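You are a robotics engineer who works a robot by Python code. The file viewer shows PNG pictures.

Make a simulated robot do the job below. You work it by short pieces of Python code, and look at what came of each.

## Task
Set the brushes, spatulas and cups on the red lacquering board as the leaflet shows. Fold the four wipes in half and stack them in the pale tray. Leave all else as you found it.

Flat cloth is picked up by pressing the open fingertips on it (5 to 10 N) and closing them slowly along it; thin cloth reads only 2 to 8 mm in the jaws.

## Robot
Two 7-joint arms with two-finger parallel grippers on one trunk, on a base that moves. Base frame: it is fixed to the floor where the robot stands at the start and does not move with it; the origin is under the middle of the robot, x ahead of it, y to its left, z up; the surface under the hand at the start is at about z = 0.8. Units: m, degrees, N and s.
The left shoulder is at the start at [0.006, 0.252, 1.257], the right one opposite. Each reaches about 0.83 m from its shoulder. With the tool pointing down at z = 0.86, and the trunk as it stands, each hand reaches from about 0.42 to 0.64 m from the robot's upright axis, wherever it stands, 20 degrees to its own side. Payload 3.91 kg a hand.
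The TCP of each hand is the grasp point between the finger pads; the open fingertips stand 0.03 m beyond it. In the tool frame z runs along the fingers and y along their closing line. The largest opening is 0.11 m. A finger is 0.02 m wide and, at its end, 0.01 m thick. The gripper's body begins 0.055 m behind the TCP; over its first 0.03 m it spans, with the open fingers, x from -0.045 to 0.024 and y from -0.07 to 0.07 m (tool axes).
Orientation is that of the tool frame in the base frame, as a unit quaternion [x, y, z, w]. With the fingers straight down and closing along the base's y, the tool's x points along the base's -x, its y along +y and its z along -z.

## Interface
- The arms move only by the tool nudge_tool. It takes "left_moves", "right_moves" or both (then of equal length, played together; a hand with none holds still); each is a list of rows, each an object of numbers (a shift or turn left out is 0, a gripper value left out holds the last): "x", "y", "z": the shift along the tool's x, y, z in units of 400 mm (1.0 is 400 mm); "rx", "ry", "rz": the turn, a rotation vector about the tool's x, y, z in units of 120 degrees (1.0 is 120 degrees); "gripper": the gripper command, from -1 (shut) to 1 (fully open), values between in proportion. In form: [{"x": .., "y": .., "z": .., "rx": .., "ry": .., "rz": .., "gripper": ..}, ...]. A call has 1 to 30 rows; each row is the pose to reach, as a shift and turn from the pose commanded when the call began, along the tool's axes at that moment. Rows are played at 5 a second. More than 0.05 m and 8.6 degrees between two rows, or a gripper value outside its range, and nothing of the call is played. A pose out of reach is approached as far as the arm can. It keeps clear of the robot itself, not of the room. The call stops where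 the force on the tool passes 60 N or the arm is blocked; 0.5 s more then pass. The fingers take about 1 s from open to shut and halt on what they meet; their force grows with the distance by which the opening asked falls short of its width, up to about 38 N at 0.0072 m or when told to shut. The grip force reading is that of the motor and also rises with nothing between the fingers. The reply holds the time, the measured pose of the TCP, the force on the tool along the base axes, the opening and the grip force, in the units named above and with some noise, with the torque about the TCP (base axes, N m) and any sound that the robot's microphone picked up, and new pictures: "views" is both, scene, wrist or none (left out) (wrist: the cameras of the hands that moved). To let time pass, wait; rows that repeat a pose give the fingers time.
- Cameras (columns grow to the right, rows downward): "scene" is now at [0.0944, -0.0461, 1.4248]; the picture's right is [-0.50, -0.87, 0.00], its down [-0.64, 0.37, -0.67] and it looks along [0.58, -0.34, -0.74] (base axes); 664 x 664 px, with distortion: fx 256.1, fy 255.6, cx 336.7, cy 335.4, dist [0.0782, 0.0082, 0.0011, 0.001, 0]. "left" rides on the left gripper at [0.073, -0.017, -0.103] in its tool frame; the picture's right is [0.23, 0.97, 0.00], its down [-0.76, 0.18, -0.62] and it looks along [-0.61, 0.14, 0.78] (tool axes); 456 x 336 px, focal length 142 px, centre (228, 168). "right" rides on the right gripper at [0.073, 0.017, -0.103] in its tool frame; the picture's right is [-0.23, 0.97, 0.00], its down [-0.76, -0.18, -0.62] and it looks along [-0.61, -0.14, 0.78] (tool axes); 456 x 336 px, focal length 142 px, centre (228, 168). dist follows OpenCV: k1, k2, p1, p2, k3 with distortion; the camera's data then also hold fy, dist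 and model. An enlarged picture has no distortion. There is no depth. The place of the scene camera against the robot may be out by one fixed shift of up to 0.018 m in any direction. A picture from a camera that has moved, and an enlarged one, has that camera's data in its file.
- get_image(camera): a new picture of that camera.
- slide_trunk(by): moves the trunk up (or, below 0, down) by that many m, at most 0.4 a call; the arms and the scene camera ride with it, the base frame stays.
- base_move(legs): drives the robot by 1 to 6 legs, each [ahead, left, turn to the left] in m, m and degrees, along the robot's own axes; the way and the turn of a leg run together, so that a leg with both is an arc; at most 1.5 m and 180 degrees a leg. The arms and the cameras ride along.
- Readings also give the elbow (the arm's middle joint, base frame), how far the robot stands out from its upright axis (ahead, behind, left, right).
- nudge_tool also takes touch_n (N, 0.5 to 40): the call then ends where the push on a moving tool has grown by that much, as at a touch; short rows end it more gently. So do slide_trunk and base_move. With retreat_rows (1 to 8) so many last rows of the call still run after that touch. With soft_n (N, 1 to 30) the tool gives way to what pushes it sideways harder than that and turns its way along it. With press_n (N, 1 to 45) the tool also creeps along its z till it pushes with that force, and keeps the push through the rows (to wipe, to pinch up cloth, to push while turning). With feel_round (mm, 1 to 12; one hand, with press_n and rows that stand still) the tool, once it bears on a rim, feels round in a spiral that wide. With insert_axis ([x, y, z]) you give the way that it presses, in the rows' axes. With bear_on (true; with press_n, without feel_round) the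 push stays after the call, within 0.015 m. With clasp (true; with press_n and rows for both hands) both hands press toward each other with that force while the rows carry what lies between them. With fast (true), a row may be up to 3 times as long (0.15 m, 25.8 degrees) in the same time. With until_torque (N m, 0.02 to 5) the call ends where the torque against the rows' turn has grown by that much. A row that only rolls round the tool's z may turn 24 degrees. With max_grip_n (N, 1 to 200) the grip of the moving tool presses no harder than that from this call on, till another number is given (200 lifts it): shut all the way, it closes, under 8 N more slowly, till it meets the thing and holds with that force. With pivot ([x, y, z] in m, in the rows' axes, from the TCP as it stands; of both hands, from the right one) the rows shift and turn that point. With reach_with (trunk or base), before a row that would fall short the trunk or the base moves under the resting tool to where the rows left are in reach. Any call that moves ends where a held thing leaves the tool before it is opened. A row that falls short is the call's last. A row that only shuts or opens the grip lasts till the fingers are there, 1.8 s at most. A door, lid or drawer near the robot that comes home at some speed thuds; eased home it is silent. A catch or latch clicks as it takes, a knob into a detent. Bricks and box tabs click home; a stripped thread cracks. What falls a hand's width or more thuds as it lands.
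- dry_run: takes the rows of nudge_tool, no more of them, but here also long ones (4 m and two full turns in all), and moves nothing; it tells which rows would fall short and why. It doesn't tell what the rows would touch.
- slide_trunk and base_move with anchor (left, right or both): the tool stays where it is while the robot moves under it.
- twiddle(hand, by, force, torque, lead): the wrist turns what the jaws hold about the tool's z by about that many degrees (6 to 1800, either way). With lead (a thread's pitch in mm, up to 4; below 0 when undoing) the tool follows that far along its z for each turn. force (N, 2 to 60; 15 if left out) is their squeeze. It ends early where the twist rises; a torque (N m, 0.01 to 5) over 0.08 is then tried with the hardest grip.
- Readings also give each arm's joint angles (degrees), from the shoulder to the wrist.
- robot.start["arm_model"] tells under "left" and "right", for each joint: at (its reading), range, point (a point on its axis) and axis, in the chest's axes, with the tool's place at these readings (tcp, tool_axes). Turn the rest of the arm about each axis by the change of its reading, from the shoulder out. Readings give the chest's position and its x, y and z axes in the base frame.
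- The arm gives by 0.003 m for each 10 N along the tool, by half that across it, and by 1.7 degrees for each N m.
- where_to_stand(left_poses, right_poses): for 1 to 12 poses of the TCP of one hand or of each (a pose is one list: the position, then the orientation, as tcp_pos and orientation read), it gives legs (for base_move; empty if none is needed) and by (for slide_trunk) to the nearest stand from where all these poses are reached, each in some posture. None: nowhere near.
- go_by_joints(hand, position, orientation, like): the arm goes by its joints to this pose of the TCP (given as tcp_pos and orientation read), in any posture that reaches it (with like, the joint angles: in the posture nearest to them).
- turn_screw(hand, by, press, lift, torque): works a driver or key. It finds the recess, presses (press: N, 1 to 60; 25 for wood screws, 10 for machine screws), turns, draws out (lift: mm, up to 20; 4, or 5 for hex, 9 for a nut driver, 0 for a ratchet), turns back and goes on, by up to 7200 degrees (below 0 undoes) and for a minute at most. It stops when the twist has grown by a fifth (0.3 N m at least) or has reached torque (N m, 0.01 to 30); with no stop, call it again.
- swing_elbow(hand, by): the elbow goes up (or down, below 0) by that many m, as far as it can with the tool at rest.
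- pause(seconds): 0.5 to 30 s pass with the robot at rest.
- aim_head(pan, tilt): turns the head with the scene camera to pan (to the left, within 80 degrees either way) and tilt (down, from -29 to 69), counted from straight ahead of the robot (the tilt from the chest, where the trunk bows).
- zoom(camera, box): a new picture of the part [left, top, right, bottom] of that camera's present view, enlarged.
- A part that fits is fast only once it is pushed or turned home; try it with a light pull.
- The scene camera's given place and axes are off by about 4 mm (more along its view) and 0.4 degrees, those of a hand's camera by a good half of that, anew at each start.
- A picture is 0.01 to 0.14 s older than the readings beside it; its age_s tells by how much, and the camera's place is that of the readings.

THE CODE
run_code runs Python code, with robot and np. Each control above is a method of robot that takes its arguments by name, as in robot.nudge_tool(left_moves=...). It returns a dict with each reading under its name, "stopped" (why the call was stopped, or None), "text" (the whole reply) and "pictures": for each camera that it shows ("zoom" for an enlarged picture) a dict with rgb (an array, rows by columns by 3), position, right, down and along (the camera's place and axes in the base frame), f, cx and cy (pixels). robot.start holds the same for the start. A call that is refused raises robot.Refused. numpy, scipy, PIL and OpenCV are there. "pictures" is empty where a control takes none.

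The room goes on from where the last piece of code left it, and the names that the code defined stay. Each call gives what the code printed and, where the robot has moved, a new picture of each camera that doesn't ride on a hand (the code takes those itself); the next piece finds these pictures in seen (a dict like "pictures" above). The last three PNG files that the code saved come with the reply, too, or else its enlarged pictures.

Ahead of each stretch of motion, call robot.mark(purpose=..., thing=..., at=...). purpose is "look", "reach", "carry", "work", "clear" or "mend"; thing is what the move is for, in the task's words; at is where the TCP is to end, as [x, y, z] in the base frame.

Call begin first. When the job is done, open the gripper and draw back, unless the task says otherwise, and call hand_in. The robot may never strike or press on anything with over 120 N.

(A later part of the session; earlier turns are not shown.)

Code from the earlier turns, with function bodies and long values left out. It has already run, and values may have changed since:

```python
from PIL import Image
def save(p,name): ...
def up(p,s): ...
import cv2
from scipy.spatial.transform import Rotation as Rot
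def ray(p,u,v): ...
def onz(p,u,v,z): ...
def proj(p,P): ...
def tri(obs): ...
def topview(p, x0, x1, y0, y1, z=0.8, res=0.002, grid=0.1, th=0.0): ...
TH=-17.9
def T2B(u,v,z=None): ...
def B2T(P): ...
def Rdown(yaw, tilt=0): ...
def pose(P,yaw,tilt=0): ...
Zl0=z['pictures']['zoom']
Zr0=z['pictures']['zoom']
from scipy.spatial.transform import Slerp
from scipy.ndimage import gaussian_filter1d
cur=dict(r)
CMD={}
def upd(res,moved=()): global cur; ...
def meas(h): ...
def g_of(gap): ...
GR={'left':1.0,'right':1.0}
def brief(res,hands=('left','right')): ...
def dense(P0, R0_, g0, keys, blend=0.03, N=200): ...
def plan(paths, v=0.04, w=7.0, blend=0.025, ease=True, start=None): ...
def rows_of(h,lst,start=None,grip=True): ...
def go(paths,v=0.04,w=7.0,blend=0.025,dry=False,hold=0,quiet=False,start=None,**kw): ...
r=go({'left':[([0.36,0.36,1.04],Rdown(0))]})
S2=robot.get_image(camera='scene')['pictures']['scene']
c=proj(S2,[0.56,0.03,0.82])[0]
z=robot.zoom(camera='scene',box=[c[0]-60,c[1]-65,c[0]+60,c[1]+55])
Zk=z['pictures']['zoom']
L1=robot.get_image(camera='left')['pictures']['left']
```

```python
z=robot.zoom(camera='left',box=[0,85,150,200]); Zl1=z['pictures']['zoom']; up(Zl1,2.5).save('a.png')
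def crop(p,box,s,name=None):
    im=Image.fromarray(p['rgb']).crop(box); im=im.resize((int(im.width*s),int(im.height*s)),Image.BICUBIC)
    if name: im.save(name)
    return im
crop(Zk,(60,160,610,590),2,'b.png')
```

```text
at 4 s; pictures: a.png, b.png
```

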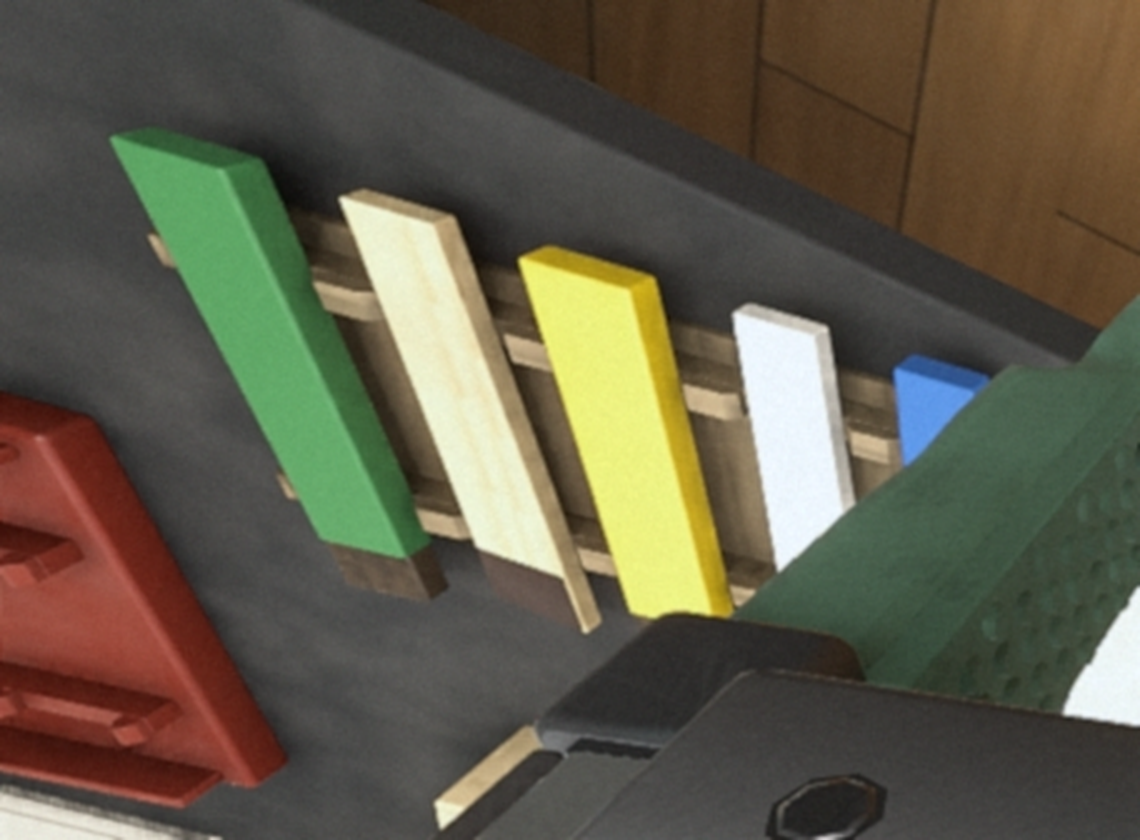

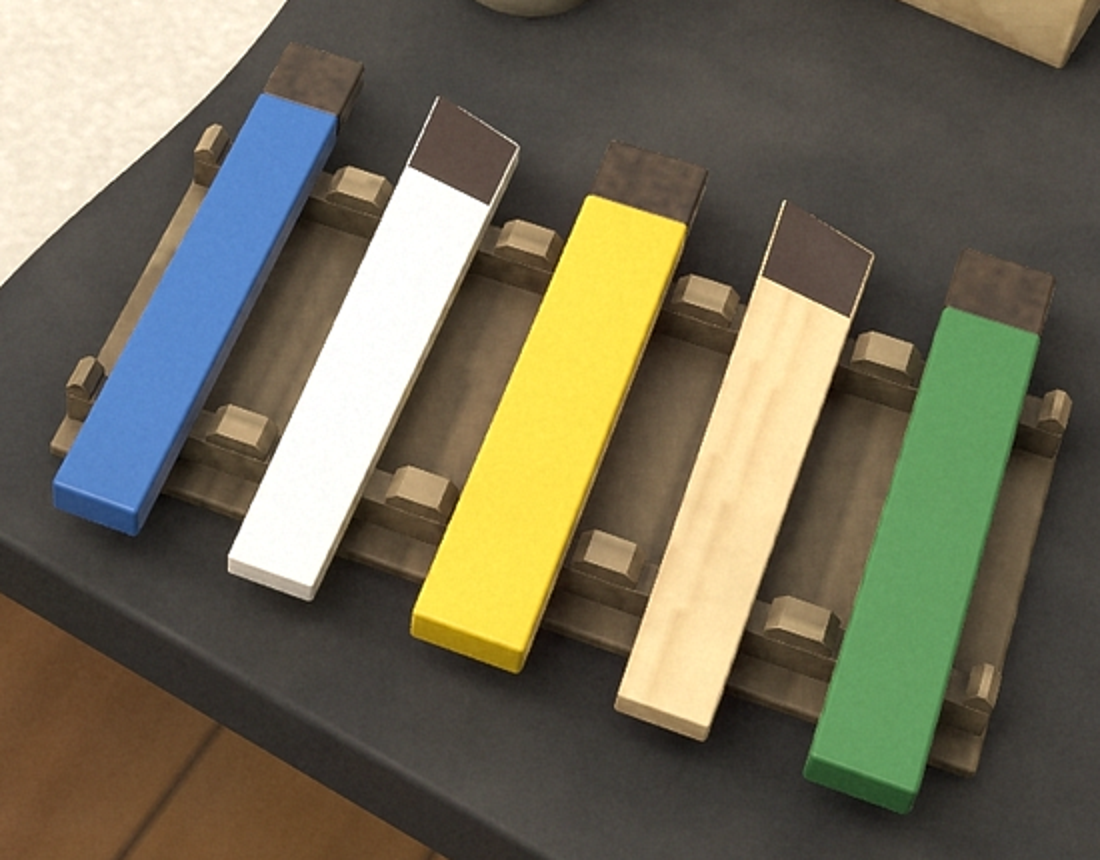

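```python
K_={'gNR':(917,791),'gNL':(806,756),'gFL':(945,309),'gFR':(1039,335),'bNR':(709,725),'bNL':(616,695),'bFL':(763,275),'bFR':(851,318),'bTL':(785,201),'bTR':(873,256),'yNR':(524,651),'yNL':(412,614),'yFL':(587,196),'yFR':(686,223),'wNR':(314,588),'wNL':(229,556),'wFL':(408,167),'wFR':(490,205),'wTL':(438,97),'wTR':(519,148),'uNR':(137,511),'uNL':(54,482),'uFL':(260,95),'uFR':(337,116)}
A_={'gNR':(228,263),'gNL':(326,288),'bNR':(409,310),'bNL':(493,334),'yNR':(574,367),'yNL':(667,395),'wNR':(749,412),'wNL':(816,435),'uNR':(888,467)}
B_={'gNR':(111,138),'gNL':(226,171),'gFL':(405,556),'gFR':(320,539),'bNR':(340,198),'bNL':(434,225),'bFR':(476,547),'bFL':(564,578),'bTL':(584,632),'yNR':(520,260),'yNL':(630,289),'wNR':(733,313),'wNL':(816,337),'uNR':(895,372)}
C_={'gNR':(858,141),'gNL':(942,138),'bNR':(1005,127),'bNL':(1084,122),'gFL':(678,427),'bFR':(741,402),'bFL':(794,407),'yFR':(852,419),'yFL':(924,416),'wFR':(997,389),'wFL':(1052,392)}
PTS={}
for k in K_:
    obs=[(p,d[k][0]/2.5,d[k][1]/2.5) for p,d in((Zl0,A_),(Zl1,B_),(Zr0,C_)) if k in d]
    if len(obs)>=2:
        X,e=tri(obs);PTS[k]=X
        o,d=ray(Zk,60+K_[k][0]/2,160+K_[k][1]/2)
        res=(X-o)-d*((X-o)@d)
        print(k,X,np.round(e,4),'scene resid',res,'scene@z',onz(Zk,60+K_[k][0]/2,160+K_[k][1]/2,X[2]))
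```

```text
gNR [ 0.4618 -0.0659  0.8283] [0.0024 0.003  0.0022] scene resid [-0.002   0.0043 -0.0019] scene@z [ 0.4649 -0.0705  0.8283]
gNL [ 0.4652 -0.0404  0.828 ] [0.003  0.0029 0.0017] scene resid [-0.0015  0.0041 -0.0014] scene@z [ 0.4676 -0.0447  0.828 ]
gFL [ 0.6113 -0.0624  0.8287] [0.0012 0.0012] scene resid [0.0008 0.0042 0.0001] scene@z [ 0.6105 -0.0667  0.8287]
bNR [ 0.4691 -0.0174  0.8242] [0.0025 0.0025 0.0017] scene resid [-0.0022  0.0044 -0.0017] scene@z [ 0.4723 -0.022   0.8242]
bNL [0.472  0.0062 0.8244] [0.0031 0.0026 0.002 ] scene resid [-0.0018  0.0055 -0.0013] scene@z [0.4746 0.0006 0.8244]
bFL [ 0.6142 -0.0142  0.8244] [0.0011 0.0011] scene resid [0.0007 0.0048 0.0002] scene@z [ 0.6133 -0.019   0.8244]
bFR [ 0.6042 -0.039   0.8252] [0.0013 0.0013] scene resid [ 0.0004  0.0042 -0.0001] scene@z [ 0.6039 -0.0432  0.8252]
yNR [0.4732 0.0319 0.8317] [0.0021 0.0021] scene resid [-0.0022  0.008  -0.0014] scene@z [0.4763 0.0239 0.8317]
yNL [0.4766 0.0602 0.8314] [0.0017 0.0017] scene resid [-0.0025  0.0084 -0.0012] scene@z [0.4798 0.0518 0.8314]
wNR [0.4795 0.0863 0.8285] [0.0018 0.0018] scene resid [-0.0027  0.0098 -0.0008] scene@z [0.4827 0.0766 0.8285]
wNL [0.4832 0.109  0.828 ] [0.0014 0.0014] scene resid [-0.0031  0.0101 -0.0007] scene@z [0.4867 0.099  0.828 ]
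uNR [0.4881 0.1332 0.8312] [0.0018 0.0018] scene resid [-0.0032  0.0095 -0.0005] scene@z [0.4917 0.1238 0.8312]
at 4 s; pictures: none, as the robot has not moved
```

```python
def dry(h,keys,**k):
    try:
        pl=plan({h:keys},v=k.get('v',0.04),blend=0)[h]
        n=len(pl)
        if n>30: pl=[pl[i] for i in np.linspace(0,n-1,30).round().astype(int)]
        res=robot.dry_run(**{h+'_moves':rows_of(h,pl,grip=False)})
        return res,pl
    except robot.Refused as e: print('refused',e); return None,None
for zt in (0.80,0.9):
    res,pl=dry('right',[([0.35,-0.1,zt],Rdown(0)),([0.0,0.0,zt],Rdown(0))],v=0.025)
    print(zt,res['text'],[ (i+1,p[0].round(3).tolist()) for i,p in enumerate(pl)][12:])
print(res.keys())
```

```text
0.8 right hand would fall short: row 22, 23, 24, 25, 26, 27, 28 (row 22: the arm would meet the robot's body; short by 0.012 m and 0.0 degrees; no clear posture reaches the last pose from here; it does with the base -0.2 m ahead and 0.0 to the left; with reach_with the robot looks for a place from which the rows are in reach) [(13, [0.349, -0.108, 0.804]), (14, [0.335, -0.096, 0.8]), (15, [0.311, -0.089, 0.8]), (16, [0.287, -0.082, 0.8]), (17, [0.263, -0.075, 0.8]), (18, [0.239, -0.068, 0.8]), (19, [0.215, -0.062, 0.8]), (20, [0.191, -0.055, 0.8]), (21, [0.167, -0.048, 0.8]), (22, [0.144, -0.041, 0.8]), (23, [0.12, -0.034, 0.8]), (24, [0.096, -0.027, 0.8]), (25, [0.072, -0.021, 0.8]), (26, [0.048, -0.014, 0.8]), (27, [0.024, -0.007, 0.8]), (28, [0.0, 0.0, 0.8])]
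0.9 right hand would fall short: row 20, 21, 22, 23, 24, 25, 26, 27 (row 20: the arm would meet the robot's body; short by 0.005 m and 0.0 degrees; no clear posture reaches the last pose from here; it does with the base -0.2 m ahead and 0.0 to the left; with reach_with the robot looks for a place from which the rows are in reach) [(13, [0.331, -0.094, 0.9]), (14, [0.307, -0.088, 0.9]), (15, [0.283, -0.081, 0.9]), (16, [0.26, -0.074, 0.9]), (17, [0.236, -0.067, 0.9]), (18, [0.213, -0.061, 0.9]), (19, [0.189, -0.054, 0.9]), (20, [0.165, -0.047, 0.9]), (21, [0.142, -0.04, 0.9]), (22, [0.118, -0.034, 0.9]), (23, [0.094, -0.027, 0.9]), (24, [0.071, -0.02, 0.9]), (25, [0.047, -0.013, 0.9]), (26, [0.024, -0.007, 0.9]), (27, [0.0, 0.0, 0.9])]
dict_keys(['stopped', 'text', 'right hand would fall short', 'pictures'])
at 4 s; pictures: scene
```

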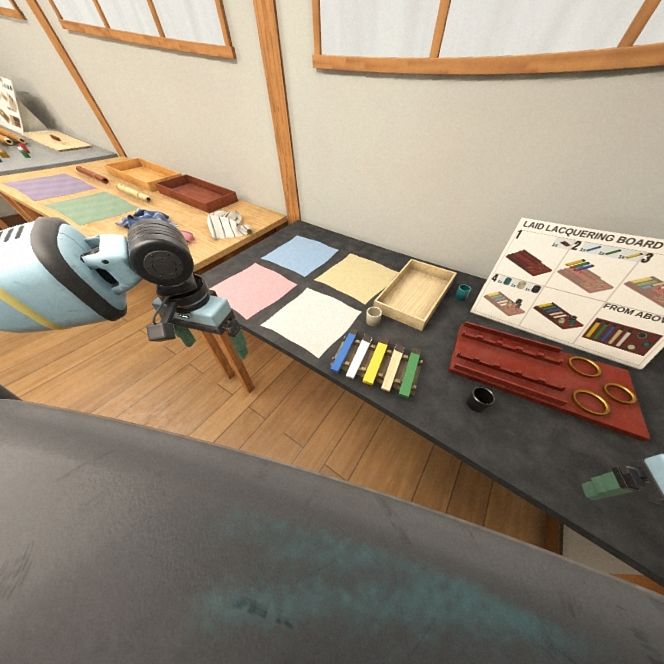

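```python
from scipy.optimize import least_squares
AM=robot.start['arm_model']
def fk(h,q):
    m=AM[h];Rm=np.eye(3);t=np.zeros(3);pts=[]
    for i in range(7):
        a=np.array(m['axis'][i]);a/=np.linalg.norm(a);p=np.array(m['point'][i])
        pts.append(Rm@p+t)
        Ri=cv2.Rodrigues(a*np.radians(q[i]-m['at'][i]))[0]
        t=Rm@(p-Ri@p)+t;Rm=Rm@Ri
    return Rm@np.array(m['tcp'])+t,Rm@np.array(m['tool_axes']).T,np.array(pts)
def chest(res=None):
    res=res or cur
    return np.array(res['chest position']),np.array(res['chest axes']).T
C0=chest()
for h in('left','right'):
    p,Rm,pts=fk(h,cur[h+'_joint angles']);print(C0[0]+C0[1]@p,cur[h+'_tcp_pos'],C0[0]+C0[1]@pts[3],cur[h+'_elbow'],(C0[1]@Rm).round(2).tolist())
def chest_at(x,y,hd,C=None):
    C=C or C0;Rz=Rot.from_euler('z',hd,degrees=True).as_matrix()
    return Rz@C[0]+[x,y,0],Rz@C[1]
def ik(h,P,R_,C,q0=None,wreg=0.0003):
    q0=np.array(q0 if q0 is not None else [50,45,-50,80,70,-90,50],float)
    rg=np.array(AM[h]['range']);Pc=C[1].T@(np.array(P)-C[0]);Rc=C[1].T@R_.as_matrix()
    def f(q):
        p,Rm,_=fk(h,q)
        return np.r_[(p-Pc)*10,cv2.Rodrigues(Rc.T@Rm)[0].ravel()*2,(q-q0)*wreg]
    s=least_squares(f,np.clip(q0,rg[:,0]+4,rg[:,1]-4),bounds=(rg[:,0]+3,rg[:,1]-3),max_nfev=60)
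    p,Rm,pts=fk(h,s.x)
    return s.x,np.linalg.norm(p-Pc),np.degrees(np.linalg.norm(cv2.Rodrigues(Rc.T@Rm)[0])),(C[1]@pts.T).T+C[0]
tg=dict(blue=([0.565,0.11,0.845],-9,0),green=([0.55,-0.06,0.845],-9,0),s1=([0.695,-0.235,0.85],-11,0),s5=([0.655,-0.42,0.85],-11,0),rb=([0.71,-0.52,0.86],-11,0),rr=([0.64,-0.57,0.86],-11,0),rf=([0.59,-0.49,0.86],-11,0),black=([0.5,-0.24,0.85],-11,0),beige=([0.73,0.07,0.85],0,0),teal=([0.95,-0.22,0.85],-15,35))
for st in [(0.2,0,0),(0.24,0,5),(0.3,0,0)]:
    print(st);C=chest_at(*st)
    for n,(P,yw,tl) in tg.items():
        q,e,a,pts=ik('right',P,Rdown(yw,tl),C);print('  ',n,q.round(0),'err %.3f %.1f'%(e,a),'elbowT',B2T(pts[3]).round(2))
```

```text
[0.3593 0.3598 1.0405] [0.3596, 0.3596, 1.0408] [0.1261 0.5606 1.2133] [0.1261, 0.5608, 1.2128] [[-1.0, 0.0, 0.0], [0.0, 1.0, 0.0], [-0.0, 0.0, -1.0]]
[ 0.3109 -0.3919  0.9553] [0.3107, -0.3917, 0.9548] [ 0.0477 -0.5547  1.1217] [0.0471, -0.5541, 1.1208] [[-1.0, -0.0, 0.01], [-0.0, 1.0, 0.0], [-0.01, 0.0, -1.0]]
(0.2, 0, 0)
   blue [ 54.  -8. -73.  71.  42. -94.  80.] err 0.000 0.0 elbowT [ 0.48 -0.03  1.04]
   green [ 47.  20. -68. 101.  43. -98.  77.] err 0.000 0.0 elbowT [ 0.5  -0.19  1.01]
   s1 [ 56.  31. -60.  78.  55. -88.  49.] err 0.000 0.0 elbowT [ 0.54 -0.25  1.07]
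   s5 [ 48.  53. -52.  81.  63. -81.  32.] err 0.000 0.0 elbowT [ 0.5  -0.37  1.1 ]
   rb [ 60.  46. -52.  49.  65. -79.   8.] err 0.000 0.0 elbowT [ 0.54 -0.33  1.12]
   rr [ 48.  59. -48.  63.  71. -77.   8.] err 0.000 0.0 elbowT [ 0.49 -0.4   1.13]
   rf [ 39.  67. -50.  90.  70. -75.  28.] err 0.000 0.0 elbowT [ 0.46 -0.43  1.14]
   black [ 35.  51. -58. 122.  49. -90.  71.] err 0.000 0.0 elbowT [ 0.46 -0.37  1.06]
   beige [ 75. -20. -88.  20.  72. -72.  42.] err 0.006 1.6 elbowT [0.5  0.04 1.14]
   teal [ 72.  -1. -51.  11.  26. -36.  37.] err 0.037 5.1 elbowT [ 0.56 -0.06  1.13]
(0.24, 0, 5)
   blue [ 49.  -2. -73.  84.  39. -98.  88.] err 0.000 0.0 elbowT [ 0.52 -0.03  1.01]
   green [  41.   25.  -66.  112.   41. -101.   85.] err 0.000 0.0 elbowT [ 0.54 -0.19  1.  ]
   s1 [ 48.  42. -56.  94.  55. -88.  58.] err 0.000 0.0 elbowT [ 0.58 -0.28  1.07]
   s5 [ 37.  67. -51.  96.  67. -74.  40.] err 0.000 0.0 elbowT [ 0.53 -0.39  1.13]
   rb [ 45.  63. -47.  70.  72. -76.  17.] err 0.000 0.0 elbowT [ 0.55 -0.37  1.13]
   rr [ 35.  76. -49.  79.  81. -67.  15.] err 0.000 0.0 elbowT [ 0.51 -0.42  1.18]
   rf [ 34.  84. -58. 102.  76. -60.  36.] err 0.000 0.0 elbowT [ 0.5  -0.44  1.21]
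   black [ 26.  59. -57. 132.  45. -86.  79.] err 0.000 0.0 elbowT [ 0.51 -0.38  1.08]
   beige [ 64.  -5. -69.  51.  50. -86.  56.] err 0.000 0.0 elbowT [0.57 0.   1.08]
   teal [ 69.  13. -67.  32.  35. -48.  51.] err 0.000 0.0 elbowT [ 0.62 -0.09  1.11]
(0.3, 0, 0)
   blue [  45.   -5.  -77.   89.   35. -101.   92.] err 0.000 0.0 elbowT [ 0.54 -0.03  1.  ]
   green [  37.   23.  -71.  118.   36. -104.   87.] err 0.000 0.0 elbowT [ 0.56 -0.19  0.98]
   s1 [ 45.  42. -58. 103.  53. -90.  61.] err 0.000 0.0 elbowT [ 0.6  -0.29  1.06]
   s5 [ 36.  68. -52. 103.  65. -74.  43.] err 0.000 0.0 elbowT [ 0.54 -0.4   1.14]
   rb [ 42.  65. -49.  81.  71. -76.  21.] err 0.000 0.0 elbowT [ 0.56 -0.39  1.13]
   rr [ 35.  79. -52.  87.  80. -65.  18.] err 0.000 0.0 elbowT [ 0.52 -0.43  1.19]
   rf [ 34.  85. -60. 108.  73. -60.  38.] err 0.000 0.0 elbowT [ 0.51 -0.45  1.21]
   black [ 24.  58. -61. 137.  39. -89.  80.] err 0.000 0.0 elbowT [ 0.52 -0.38  1.07]
   beige [ 60.  -5. -72.  64.  47. -90.  63.] err 0.000 0.0 elbowT [ 0.6  -0.01  1.06]
   teal [ 62.  18. -65.  54.  26. -58.  58.] err 0.000 0.0 elbowT [ 0.65 -0.14  1.08]
at 4 s; pictures: none, as the robot has not moved
```

```python
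def zoomat(P,half,cam='scene',base=None):
    base=base or robot.get_image(camera=cam)['pictures'][cam]
    c=proj(base,P)[0];H,W=base['rgb'].shape[:2]
    hx=half;hy=half*H/W
    cx=np.clip(c[0],hx,W-hx);cy=np.clip(c[1],hy,H-hy)
    return robot.zoom(camera=cam,box=[float(cx-hx),float(cy-hy),float(cx+hx),float(cy+hy)])['pictures']['zoom']
A_slots=zoomat([0.675,-0.32,0.82],70,base=S2);save(A_slots,'a.png')
A_rings=zoomat([0.63,-0.52,0.82],56,base=S2)
A_tray=zoomat([0.88,-0.08,0.82],62,base=S2);save(A_tray,'b.png')
A_wipes=zoomat([0.88,0.36,0.8],105,base=S2);save(A_wipes,'c.png')
A_black=zoomat([0.5,-0.24,0.83],55,base=S2)
```

```text
at 4 s; pictures: a.png, b.png, c.png
```

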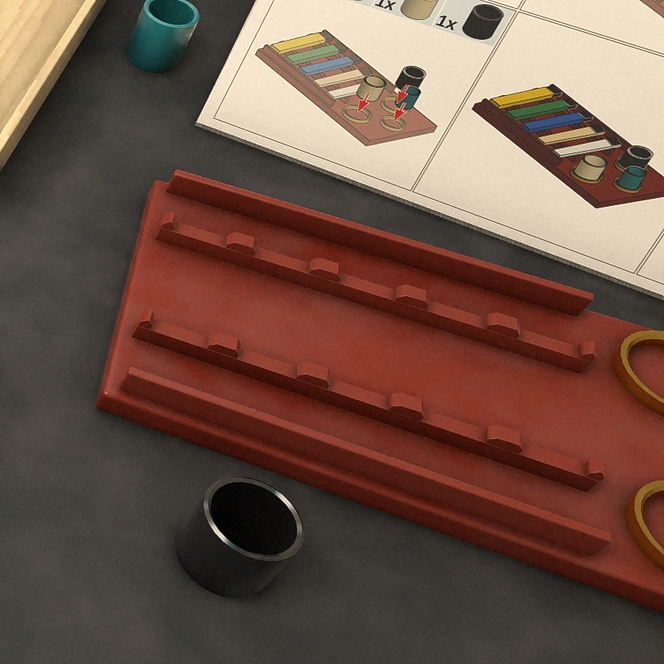

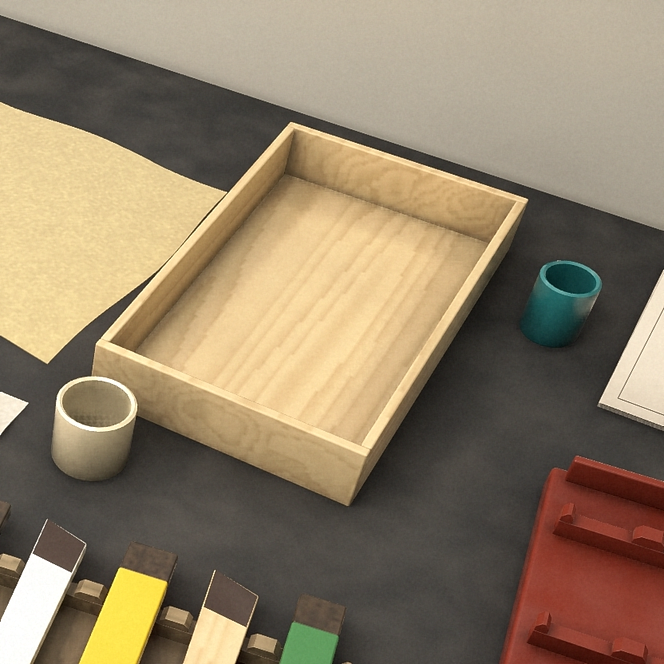

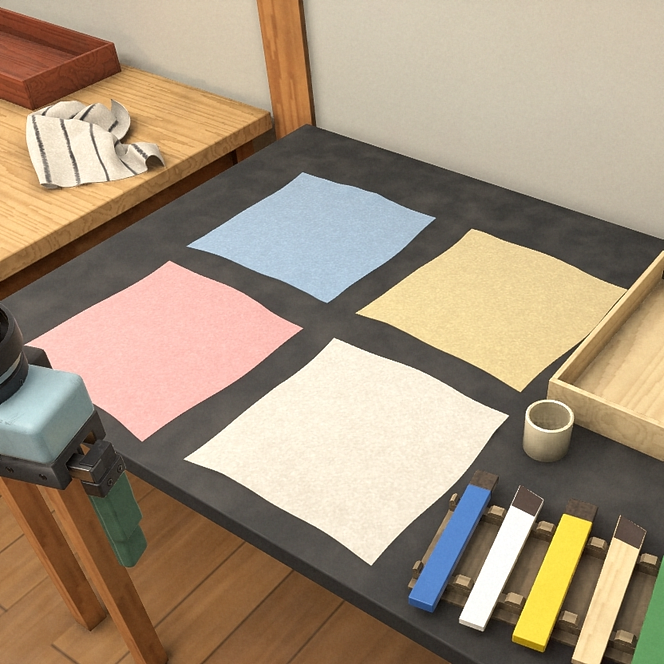

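```python
robot.mark(purpose='reach',thing='brushes',at=[0.58,-0.36,0.955])
r=upd(robot.base_move(legs=[[0.24,-0.01,5]]));brief(r);print(r['robot x, y, heading'],r['stands out'],r['chest position'])
r=upd(robot.aim_head(pan=-18,tilt=52))
S3=r['pictures']['scene']
R1=robot.get_image(camera='right')['pictures']['right'];up(R1,2).save('a.png')
```

```text
t=6.5 stopped=None
 left p=[0.5663 0.3916 1.0402] T=[0.4185 0.5467] z=[-0.002  0.004 -1.   ] y=[-0.088  0.996  0.004] F=[0.2, -0.1, 0.1] gap=0.1100 gf=0.0 elb=[0.3149, 0.5699, 1.2129] q=[72.1, 72.2, -65.3, 120.3, 83.4, -94.1, 46.1]
 right p=[ 0.5847 -0.3615  0.9546] T=[ 0.6675 -0.1643] z=[ 0.008  0.    -1.   ] y=[-0.092  0.996 -0.   ] F=[0.4, 0.2, 0.0] gap=0.1100 gf=0.1 elb=[0.337, -0.5478, 1.1211] q=[13.1, 66.5, -13.9, 124.5, 65.9, -96.2, 36.9]
[0.2398, 0.0001, 5.3] [0.42, 0.28, 0.63, 0.63] [0.2266, -0.0011, 1.2599]
at 8 s; pictures: scene, a.png
```

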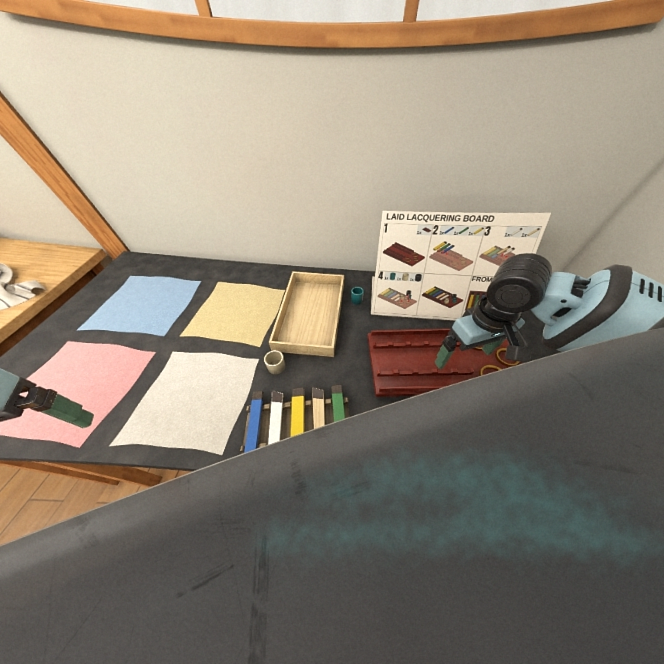

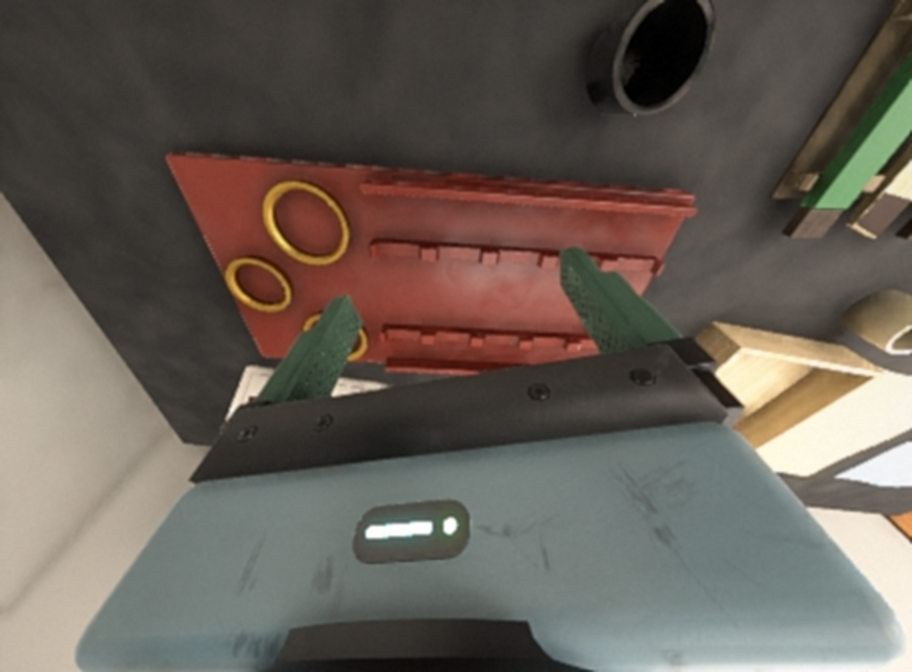

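```python
R1s=robot.zoom(camera='right',box=[170,70,360,210])['pictures']['zoom'];up(R1s,2.5).save('a.png')
R1r=robot.zoom(camera='right',box=[70,70,220,190])['pictures']['zoom'];up(R1r,2.5).save('b.png')
R1c=robot.zoom(camera='right',box=[280,0,456,130])['pictures']['zoom']
B_slots=zoomat([0.675,-0.32,0.82],60,base=S3);save(B_slots,'c.png')
B_tray=zoomat([0.86,-0.08,0.82],68,base=S3)
B_rack=zoomat([0.6,0.03,0.82],65,base=S3)
B_wipes=zoomat([0.88,0.36,0.8],150,base=S3)
```

```text
at 8 s; pictures: a.png, b.png, c.png
```

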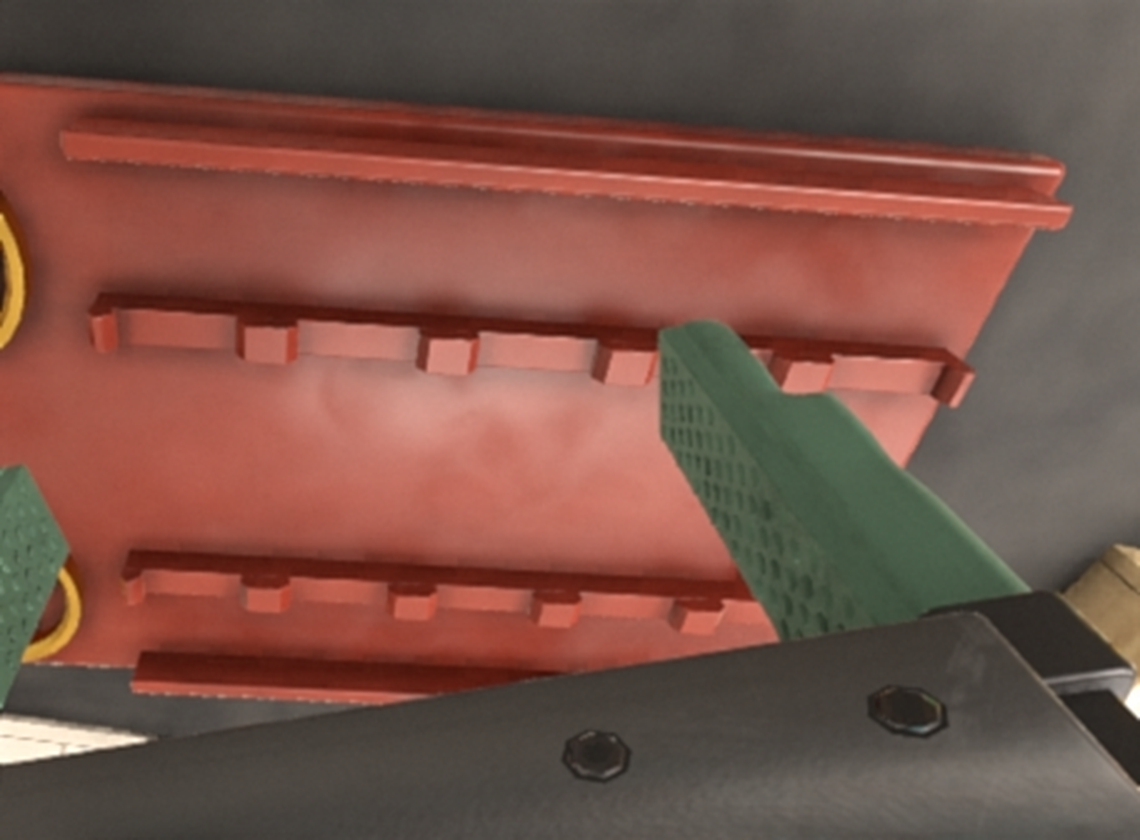

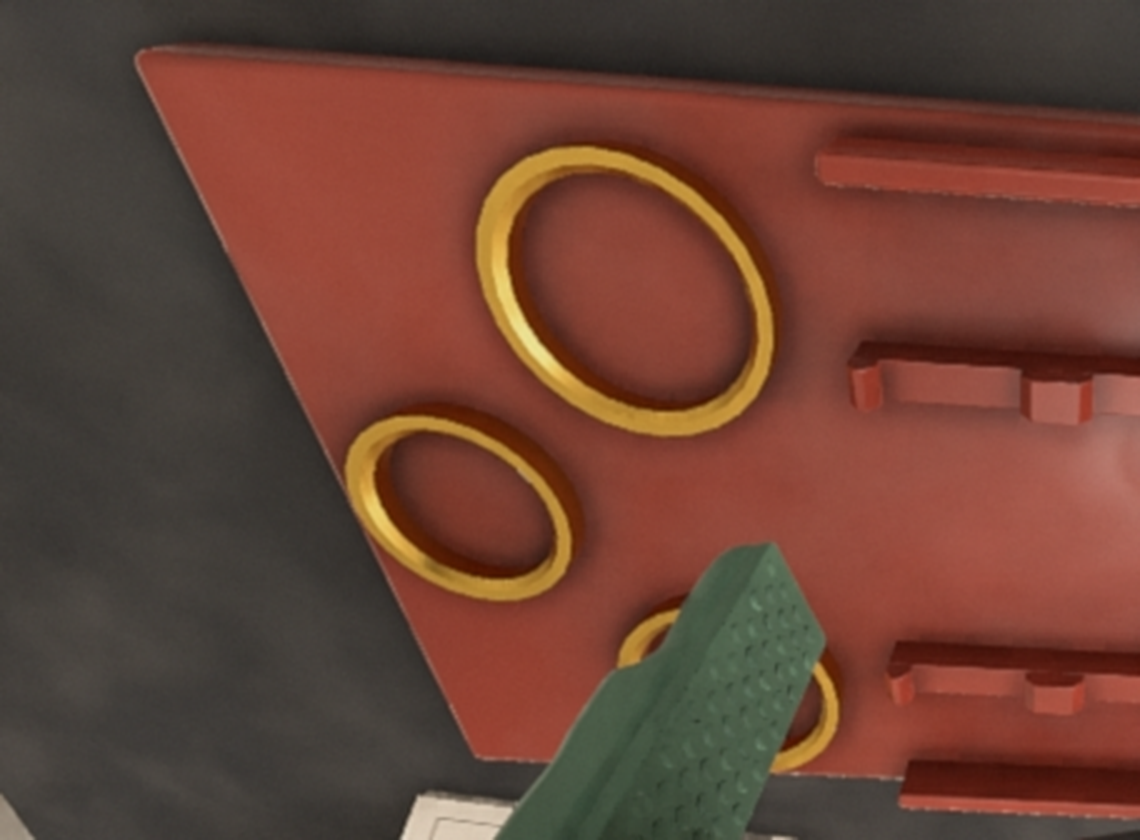

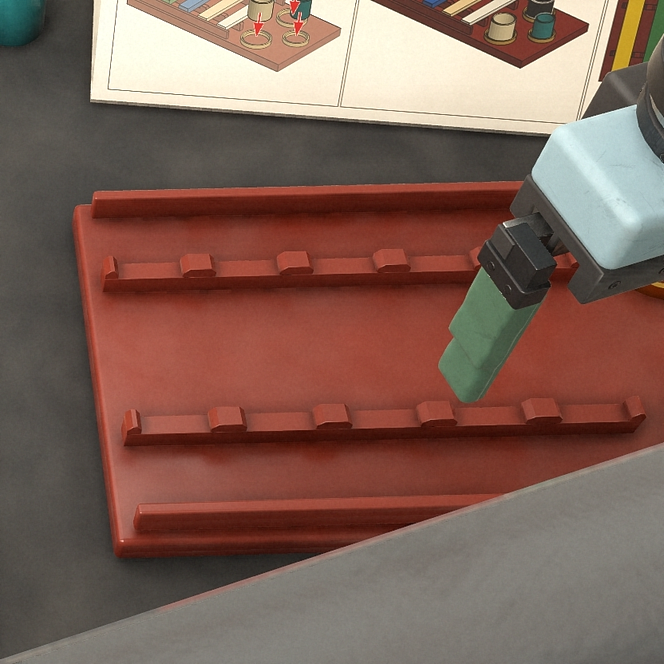

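```python
crop(A_slots,(80,150,664,600),2,'a.png'); crop(A_rings,(0,0,664,664),1.5,'b.png'); up(R1c,2.5).save('c.png')
```

```text
at 8 s; pictures: a.png, b.png, c.png
```

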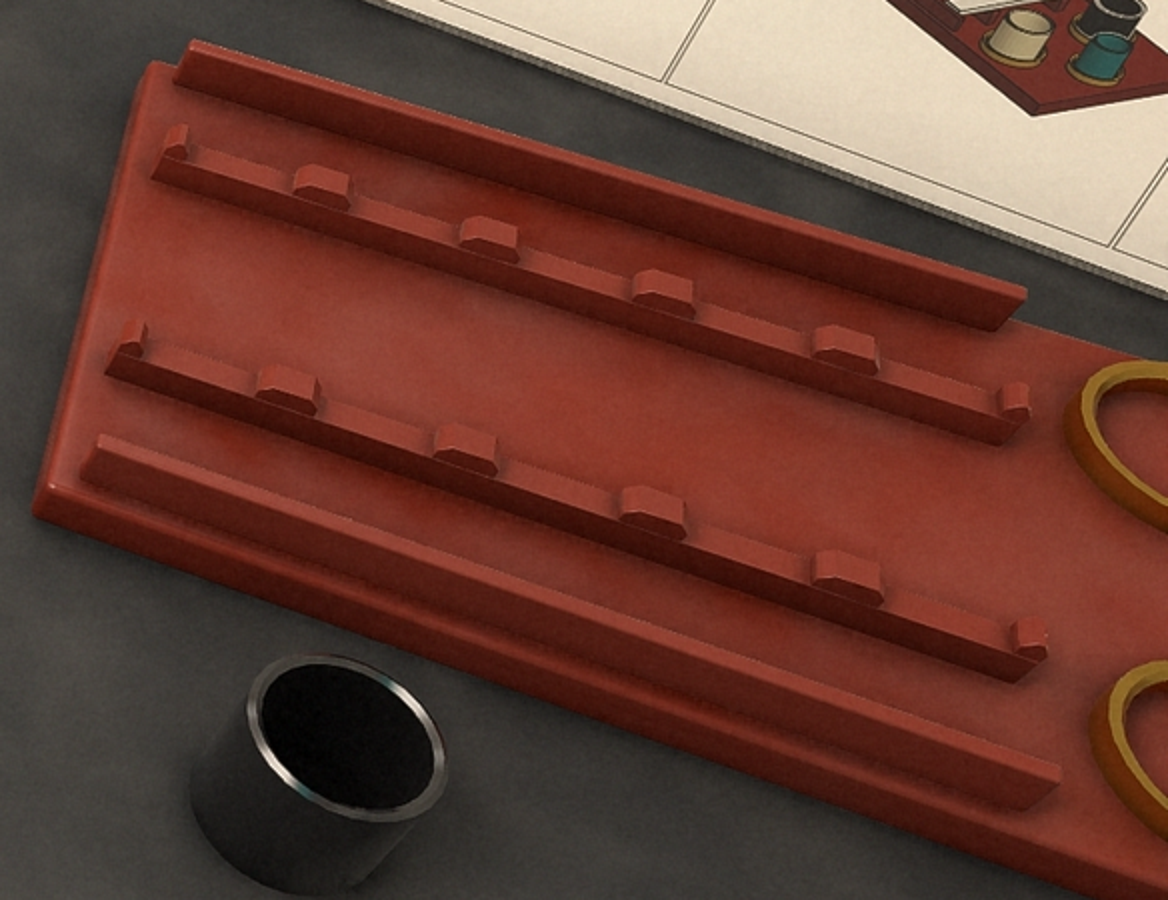

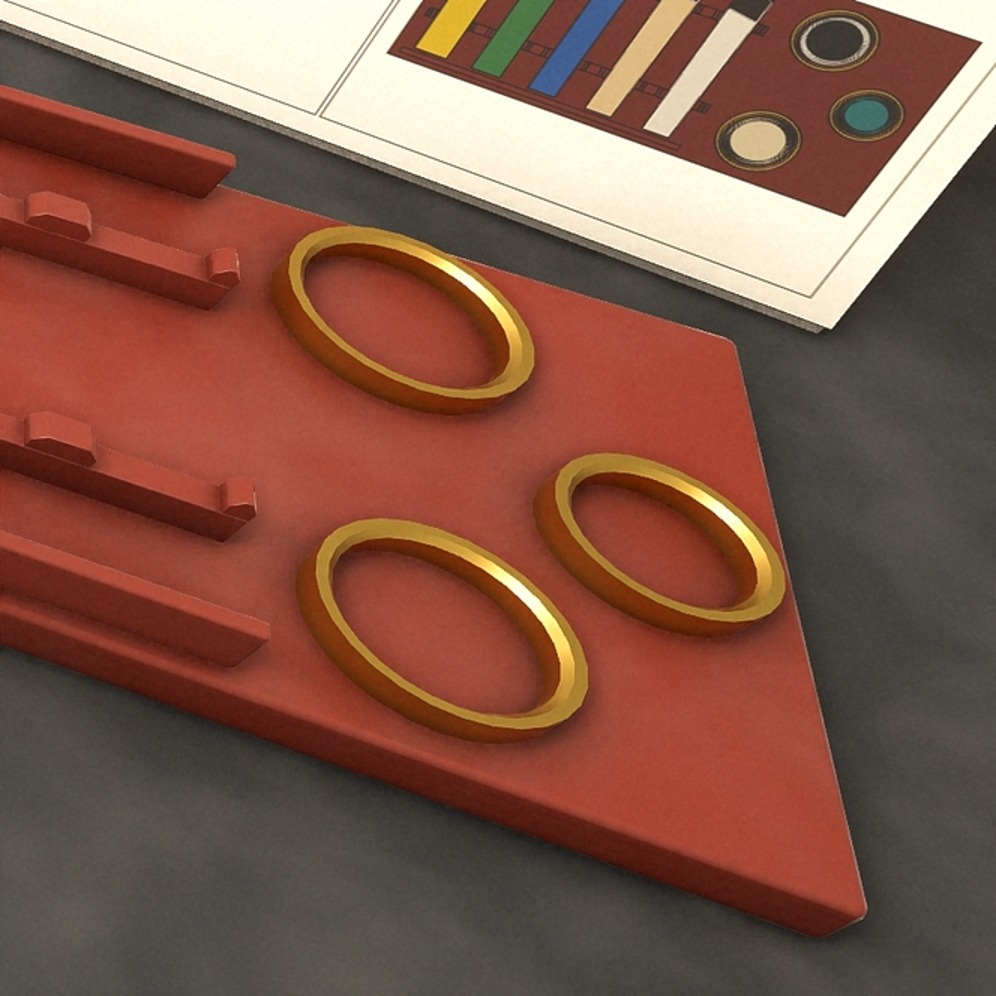

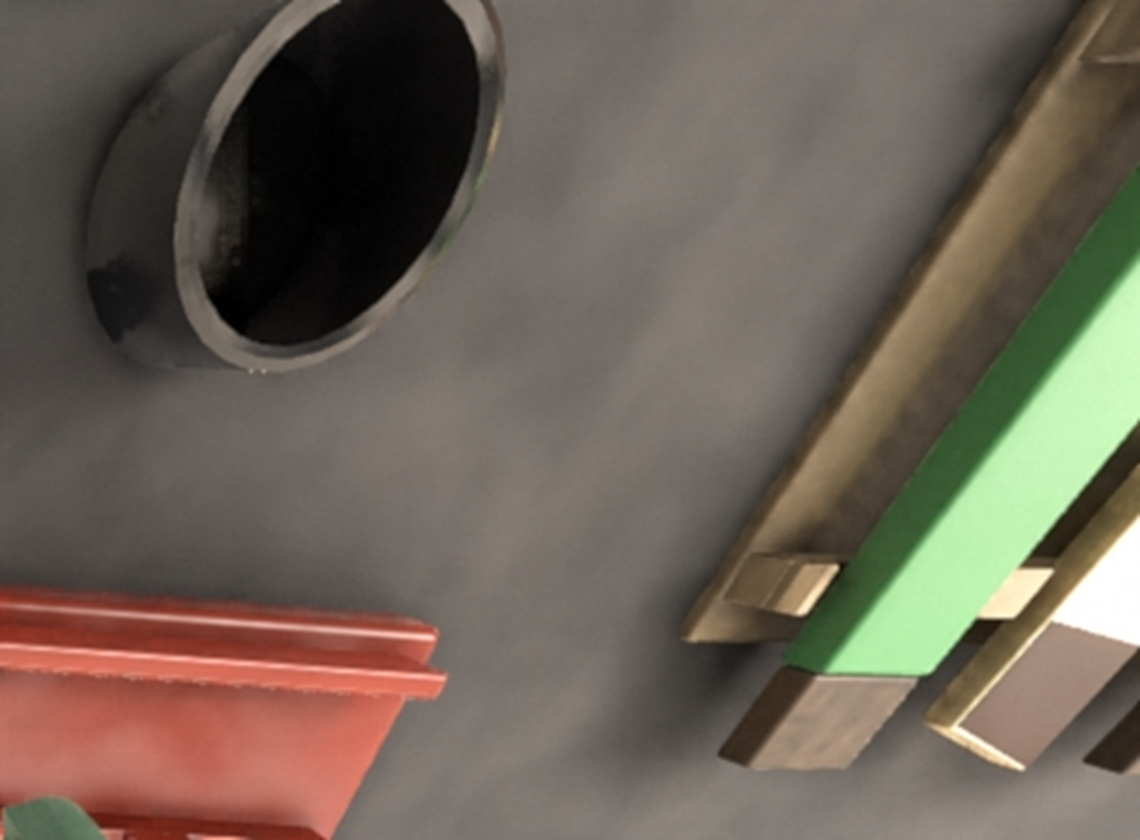

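```python
FA={'N1':(290,379),'N2':(467,437),'N3':(654,499),'N4':(848,564),'F1':(322,175),'F2':(489,227),'F3':(665,280),'F4':(846,338),'N0':(134,332),'N5':(1031,633),'F0':(178,135),'F5':(1016,394),'WNL':(99,443),'WNR':(1059,775),'WFL':(192,46),'WFR':(1025,293),'cNL':(50,487)}
FB={'N1':(229,414),'N2':(333,411),'N3':(436,408),'N4':(543,405),'F1':(198,261),'F2':(295,258),'F3':(392,256),'N0':(131,417),'N5':(635,403),'F0':(109,263),'WNL':(138,510),'WFL':(95,196),'cNL':(119,543)}
FR={'N1':(807,377),'N2':(628,366),'N3':(447,356),'N4':(266,345),'F1':(697,623),'F2':(556,616),'F3':(412,608),'F4':(266,601),'N0':(957,388),'N5':(102,333),'F5':(132,594),'WNL':(1066,218),'WNR':(63,146),'WFR':(134,687),'cNL':(1062,171)}
thB=-11.0
def toF(P,th): 
    c,s=np.cos(np.radians(th)),np.sin(np.radians(th));P=np.array(P,float);o=P.copy();o[...,0]=c*P[...,0]+s*P[...,1];o[...,1]=-s*P[...,0]+c*P[...,1];return o
for k in FA:
    oa=(A_slots,80+FA[k][0]/2,150+FA[k][1]/2);out=k
    if k in FB:
        X,e=tri([oa,(B_slots,*FB[k])]);out+=' AB %s %.4f'%(toF(X,thB),e[0])
    if k in FR:
        X,e=tri([oa,(R1s,FR[k][0]/2.5,FR[k][1]/2.5)]);out+=' AR %s %.4f'%(toF(X,thB),e[0])
        out+=' R@.83 %s'%toF(onz(R1s,FR[k][0]/2.5,FR[k][1]/2.5,0.83),thB)
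    print(out)
ims=[topview(p,0.6,0.85,-0.36,-0.02,z=0.83,res=0.0005,grid=0.05,th=thB) for p in (A_slots,B_slots,R1s)]
W=Image.new('RGB',(680*2,500*2))
for i,im in enumerate(ims): W.paste(im,((i%2)*680,(i//2)*500))
W.save('a.png')
```

```text
N1 AB [ 0.6691 -0.1164  0.8366] 0.0013 AR [ 0.6628 -0.1148  0.8397] 0.0023 R@.83 [ 0.6648 -0.1107  0.83  ]
N2 AB [ 0.6685 -0.165   0.8375] 0.0013 AR [ 0.6631 -0.164   0.8391] 0.0029 R@.83 [ 0.6644 -0.1626  0.83  ]
N3 AB [ 0.6691 -0.2145  0.8368] 0.0009 AR [ 0.6625 -0.2136  0.8398] 0.0030 R@.83 [ 0.6642 -0.2142  0.83  ]
N4 AB [ 0.6684 -0.2642  0.8374] 0.0014 AR [ 0.6605 -0.2618  0.8425] 0.0028 R@.83 [ 0.6638 -0.2649  0.83  ]
F1 AB [ 0.7549 -0.1149  0.8409] 0.0014 AR [ 0.7563 -0.1149  0.8361] 0.0023 R@.83 [ 0.7585 -0.1127  0.83  ]
F2 AB [ 0.7558 -0.1645  0.8398] 0.0013 AR [ 0.7558 -0.1644  0.8362] 0.0024 R@.83 [ 0.758  -0.1634  0.83  ]
F3 AB [ 0.7544 -0.2133  0.8414] 0.0010 AR [ 0.7544 -0.2142  0.8374] 0.0029 R@.83 [ 0.7571 -0.2144  0.83  ]
F4 AR [ 0.7526 -0.2635  0.8385] 0.0026 R@.83 [ 0.7567 -0.2652  0.83  ]
N0 AB [ 0.6724 -0.0722  0.831 ] 0.0006 AR [ 0.664  -0.0707  0.8374] 0.0016 R@.83 [ 0.6657 -0.0661  0.83  ]
N5 AB [ 0.6725 -0.3129  0.8299] 0.0009 AR [ 0.6578 -0.3049  0.8437] 0.0015 R@.83 [ 0.6629 -0.3099  0.83  ]
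F0 AB [ 0.7601 -0.072   0.8343] 0.0008
F5 AR [ 0.7489 -0.307   0.8413] 0.0022 R@.83 [ 0.7561 -0.3112  0.83  ]
WNL AB [ 0.624 -0.069  0.832] 0.0004 AR [ 0.6177 -0.0677  0.8378] 0.0008 R@.83 [ 0.6188 -0.0621  0.83  ]
WNR AR [ 0.6139 -0.3089  0.8427] 0.0010 R@.83 [ 0.6164 -0.3135  0.83  ]
WFL AB [ 0.8026 -0.0699  0.836 ] 0.0006
WFR AR [ 0.7948 -0.3118  0.8397] 0.0023 R@.83 [ 0.8018 -0.3151  0.83  ]
cNL AB [ 0.6162 -0.0616  0.8149] 0.0003 AR [ 0.6108 -0.0607  0.8199] 0.0009 R@.83 [ 0.6082 -0.0695  0.83  ]
at 8 s; pictures: a.png
```

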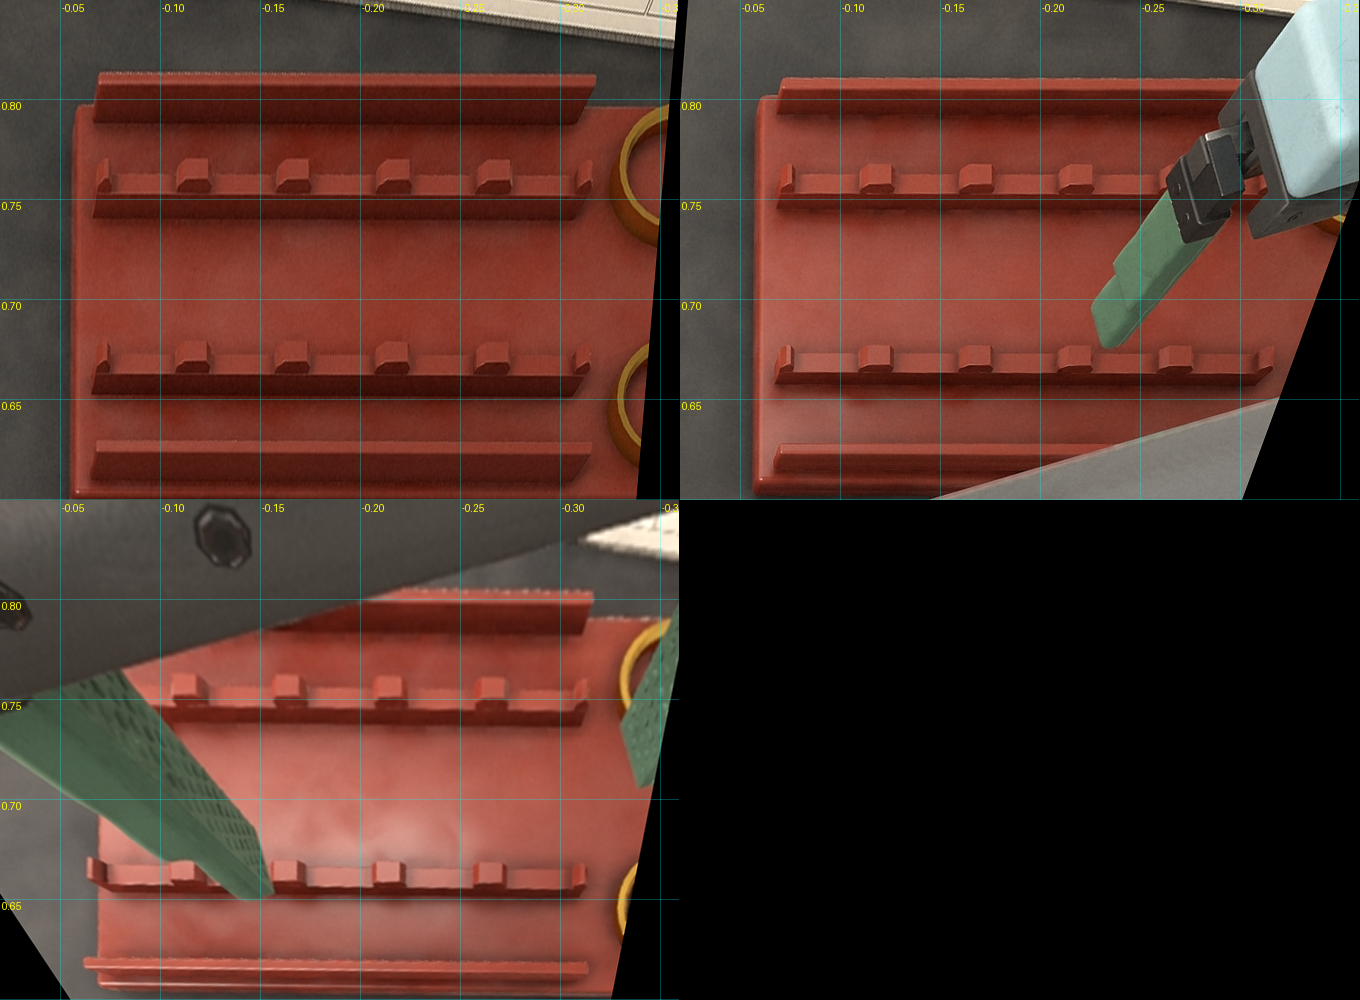

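```python
K_.update({'uTL':(290,45),'uTR':(363,62),'yTL':(610,142),'yTR':(707,168),'gTL':(965,250),'gTR':(1054,275)})
TOOL={}
for c,n,zt in (('u','blue',0.830),('w','white',0.8255),('y','yellow',0.830),('b','beige',0.8255),('g','green',0.830)):
    Q={k:onz(Zk,60+K_[c+k][0]/2,160+K_[c+k][1]/2,zt-(0.001 if k[0]=='T' and c in 'uyg' else 0)) for k in('NL','NR','FL','FR','TL','TR')}
    N_=(Q['NL']+Q['NR'])/2;F_=(Q['FL']+Q['FR'])/2;d=(F_-N_);d/=np.linalg.norm(d)
    Lg=max((Q['TL']-N_)@d,(Q['TR']-N_)@d)
    TOOL[n]=dict(N=N_,d=d,L=Lg,c=N_+d*Lg/2,yaw=np.degrees(np.arctan2(d[1],d[0])),w=np.linalg.norm(Q['NL']-Q['NR']),zt=zt,Q=Q)
    print(n,'c',TOOL[n]['c'],'yaw %.1f L %.4f wN %.4f wF %.4f'%(TOOL[n]['yaw'],Lg,TOOL[n]['w'],np.linalg.norm(Q['FL']-Q['FR'])))
print('R1c green FL,FR',onz(R1c,932/2.5,674/2.5,0.83),onz(R1c,820/2.5,673/2.5,0.83),TOOL['green']['Q']['FL'],TOOL['green']['Q']['FR'])
def fromF(u,v,z,th): 
    c,s=np.cos(np.radians(th)),np.sin(np.radians(th));return np.array([c*u-s*v,s*u+c*v,z])
SLOT={n:fromF(0.7105-0.007*(i*0.0495),-0.0897-0.0495*i,0.828,thB) for i,n in enumerate(['yellow','green','blue','beige','white'])}
print(SLOT)
t=TOOL['blue'];
go({'right':[([t['c'][0],t['c'][1]+0.003,0.915],Rdown(t['yaw']),g_of(0.042))]},dry=True)
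go({'right':[([t['c'][0],t['c'][1]+0.003,0.915],Rdown(t['yaw']),g_of(0.042)),([t['c'][0],t['c'][1]+0.003,0.845],None)]},dry=True)
```

```text
blue c [0.577  0.1233 0.83  ] yaw -8.1 L 0.1677 wN 0.0226 wF 0.0228
white c [0.5692 0.0762 0.8255] yaw -8.1 L 0.1671 wN 0.0227 wF 0.0257
yellow c [0.5623 0.026  0.83  ] yaw -8.1 L 0.1681 wN 0.0282 wF 0.0276
beige c [ 0.5554 -0.0231  0.8255] yaw -8.6 L 0.1673 wN 0.0226 wF 0.0258
green c [ 0.5482 -0.0698  0.83  ] yaw -8.5 L 0.1679 wN 0.0259 wF 0.0246
R1c green FL,FR [ 0.6081 -0.0659  0.83  ] [ 0.6043 -0.0921  0.83  ] [ 0.6093 -0.0665  0.83  ] [ 0.6069 -0.0909  0.83  ]
{'yellow': array([ 0.6803, -0.2236,  0.828 ]), 'green': array([ 0.6705, -0.2721,  0.828 ]), 'blue': array([ 0.6608, -0.3207,  0.828 ]), 'beige': array([ 0.651 , -0.3692,  0.828 ]), 'white': array([ 0.6412, -0.4177,  0.828 ])}
rows 15 every row is in reach
rows 17 every row is in reach
at 8 s; pictures: scene
```

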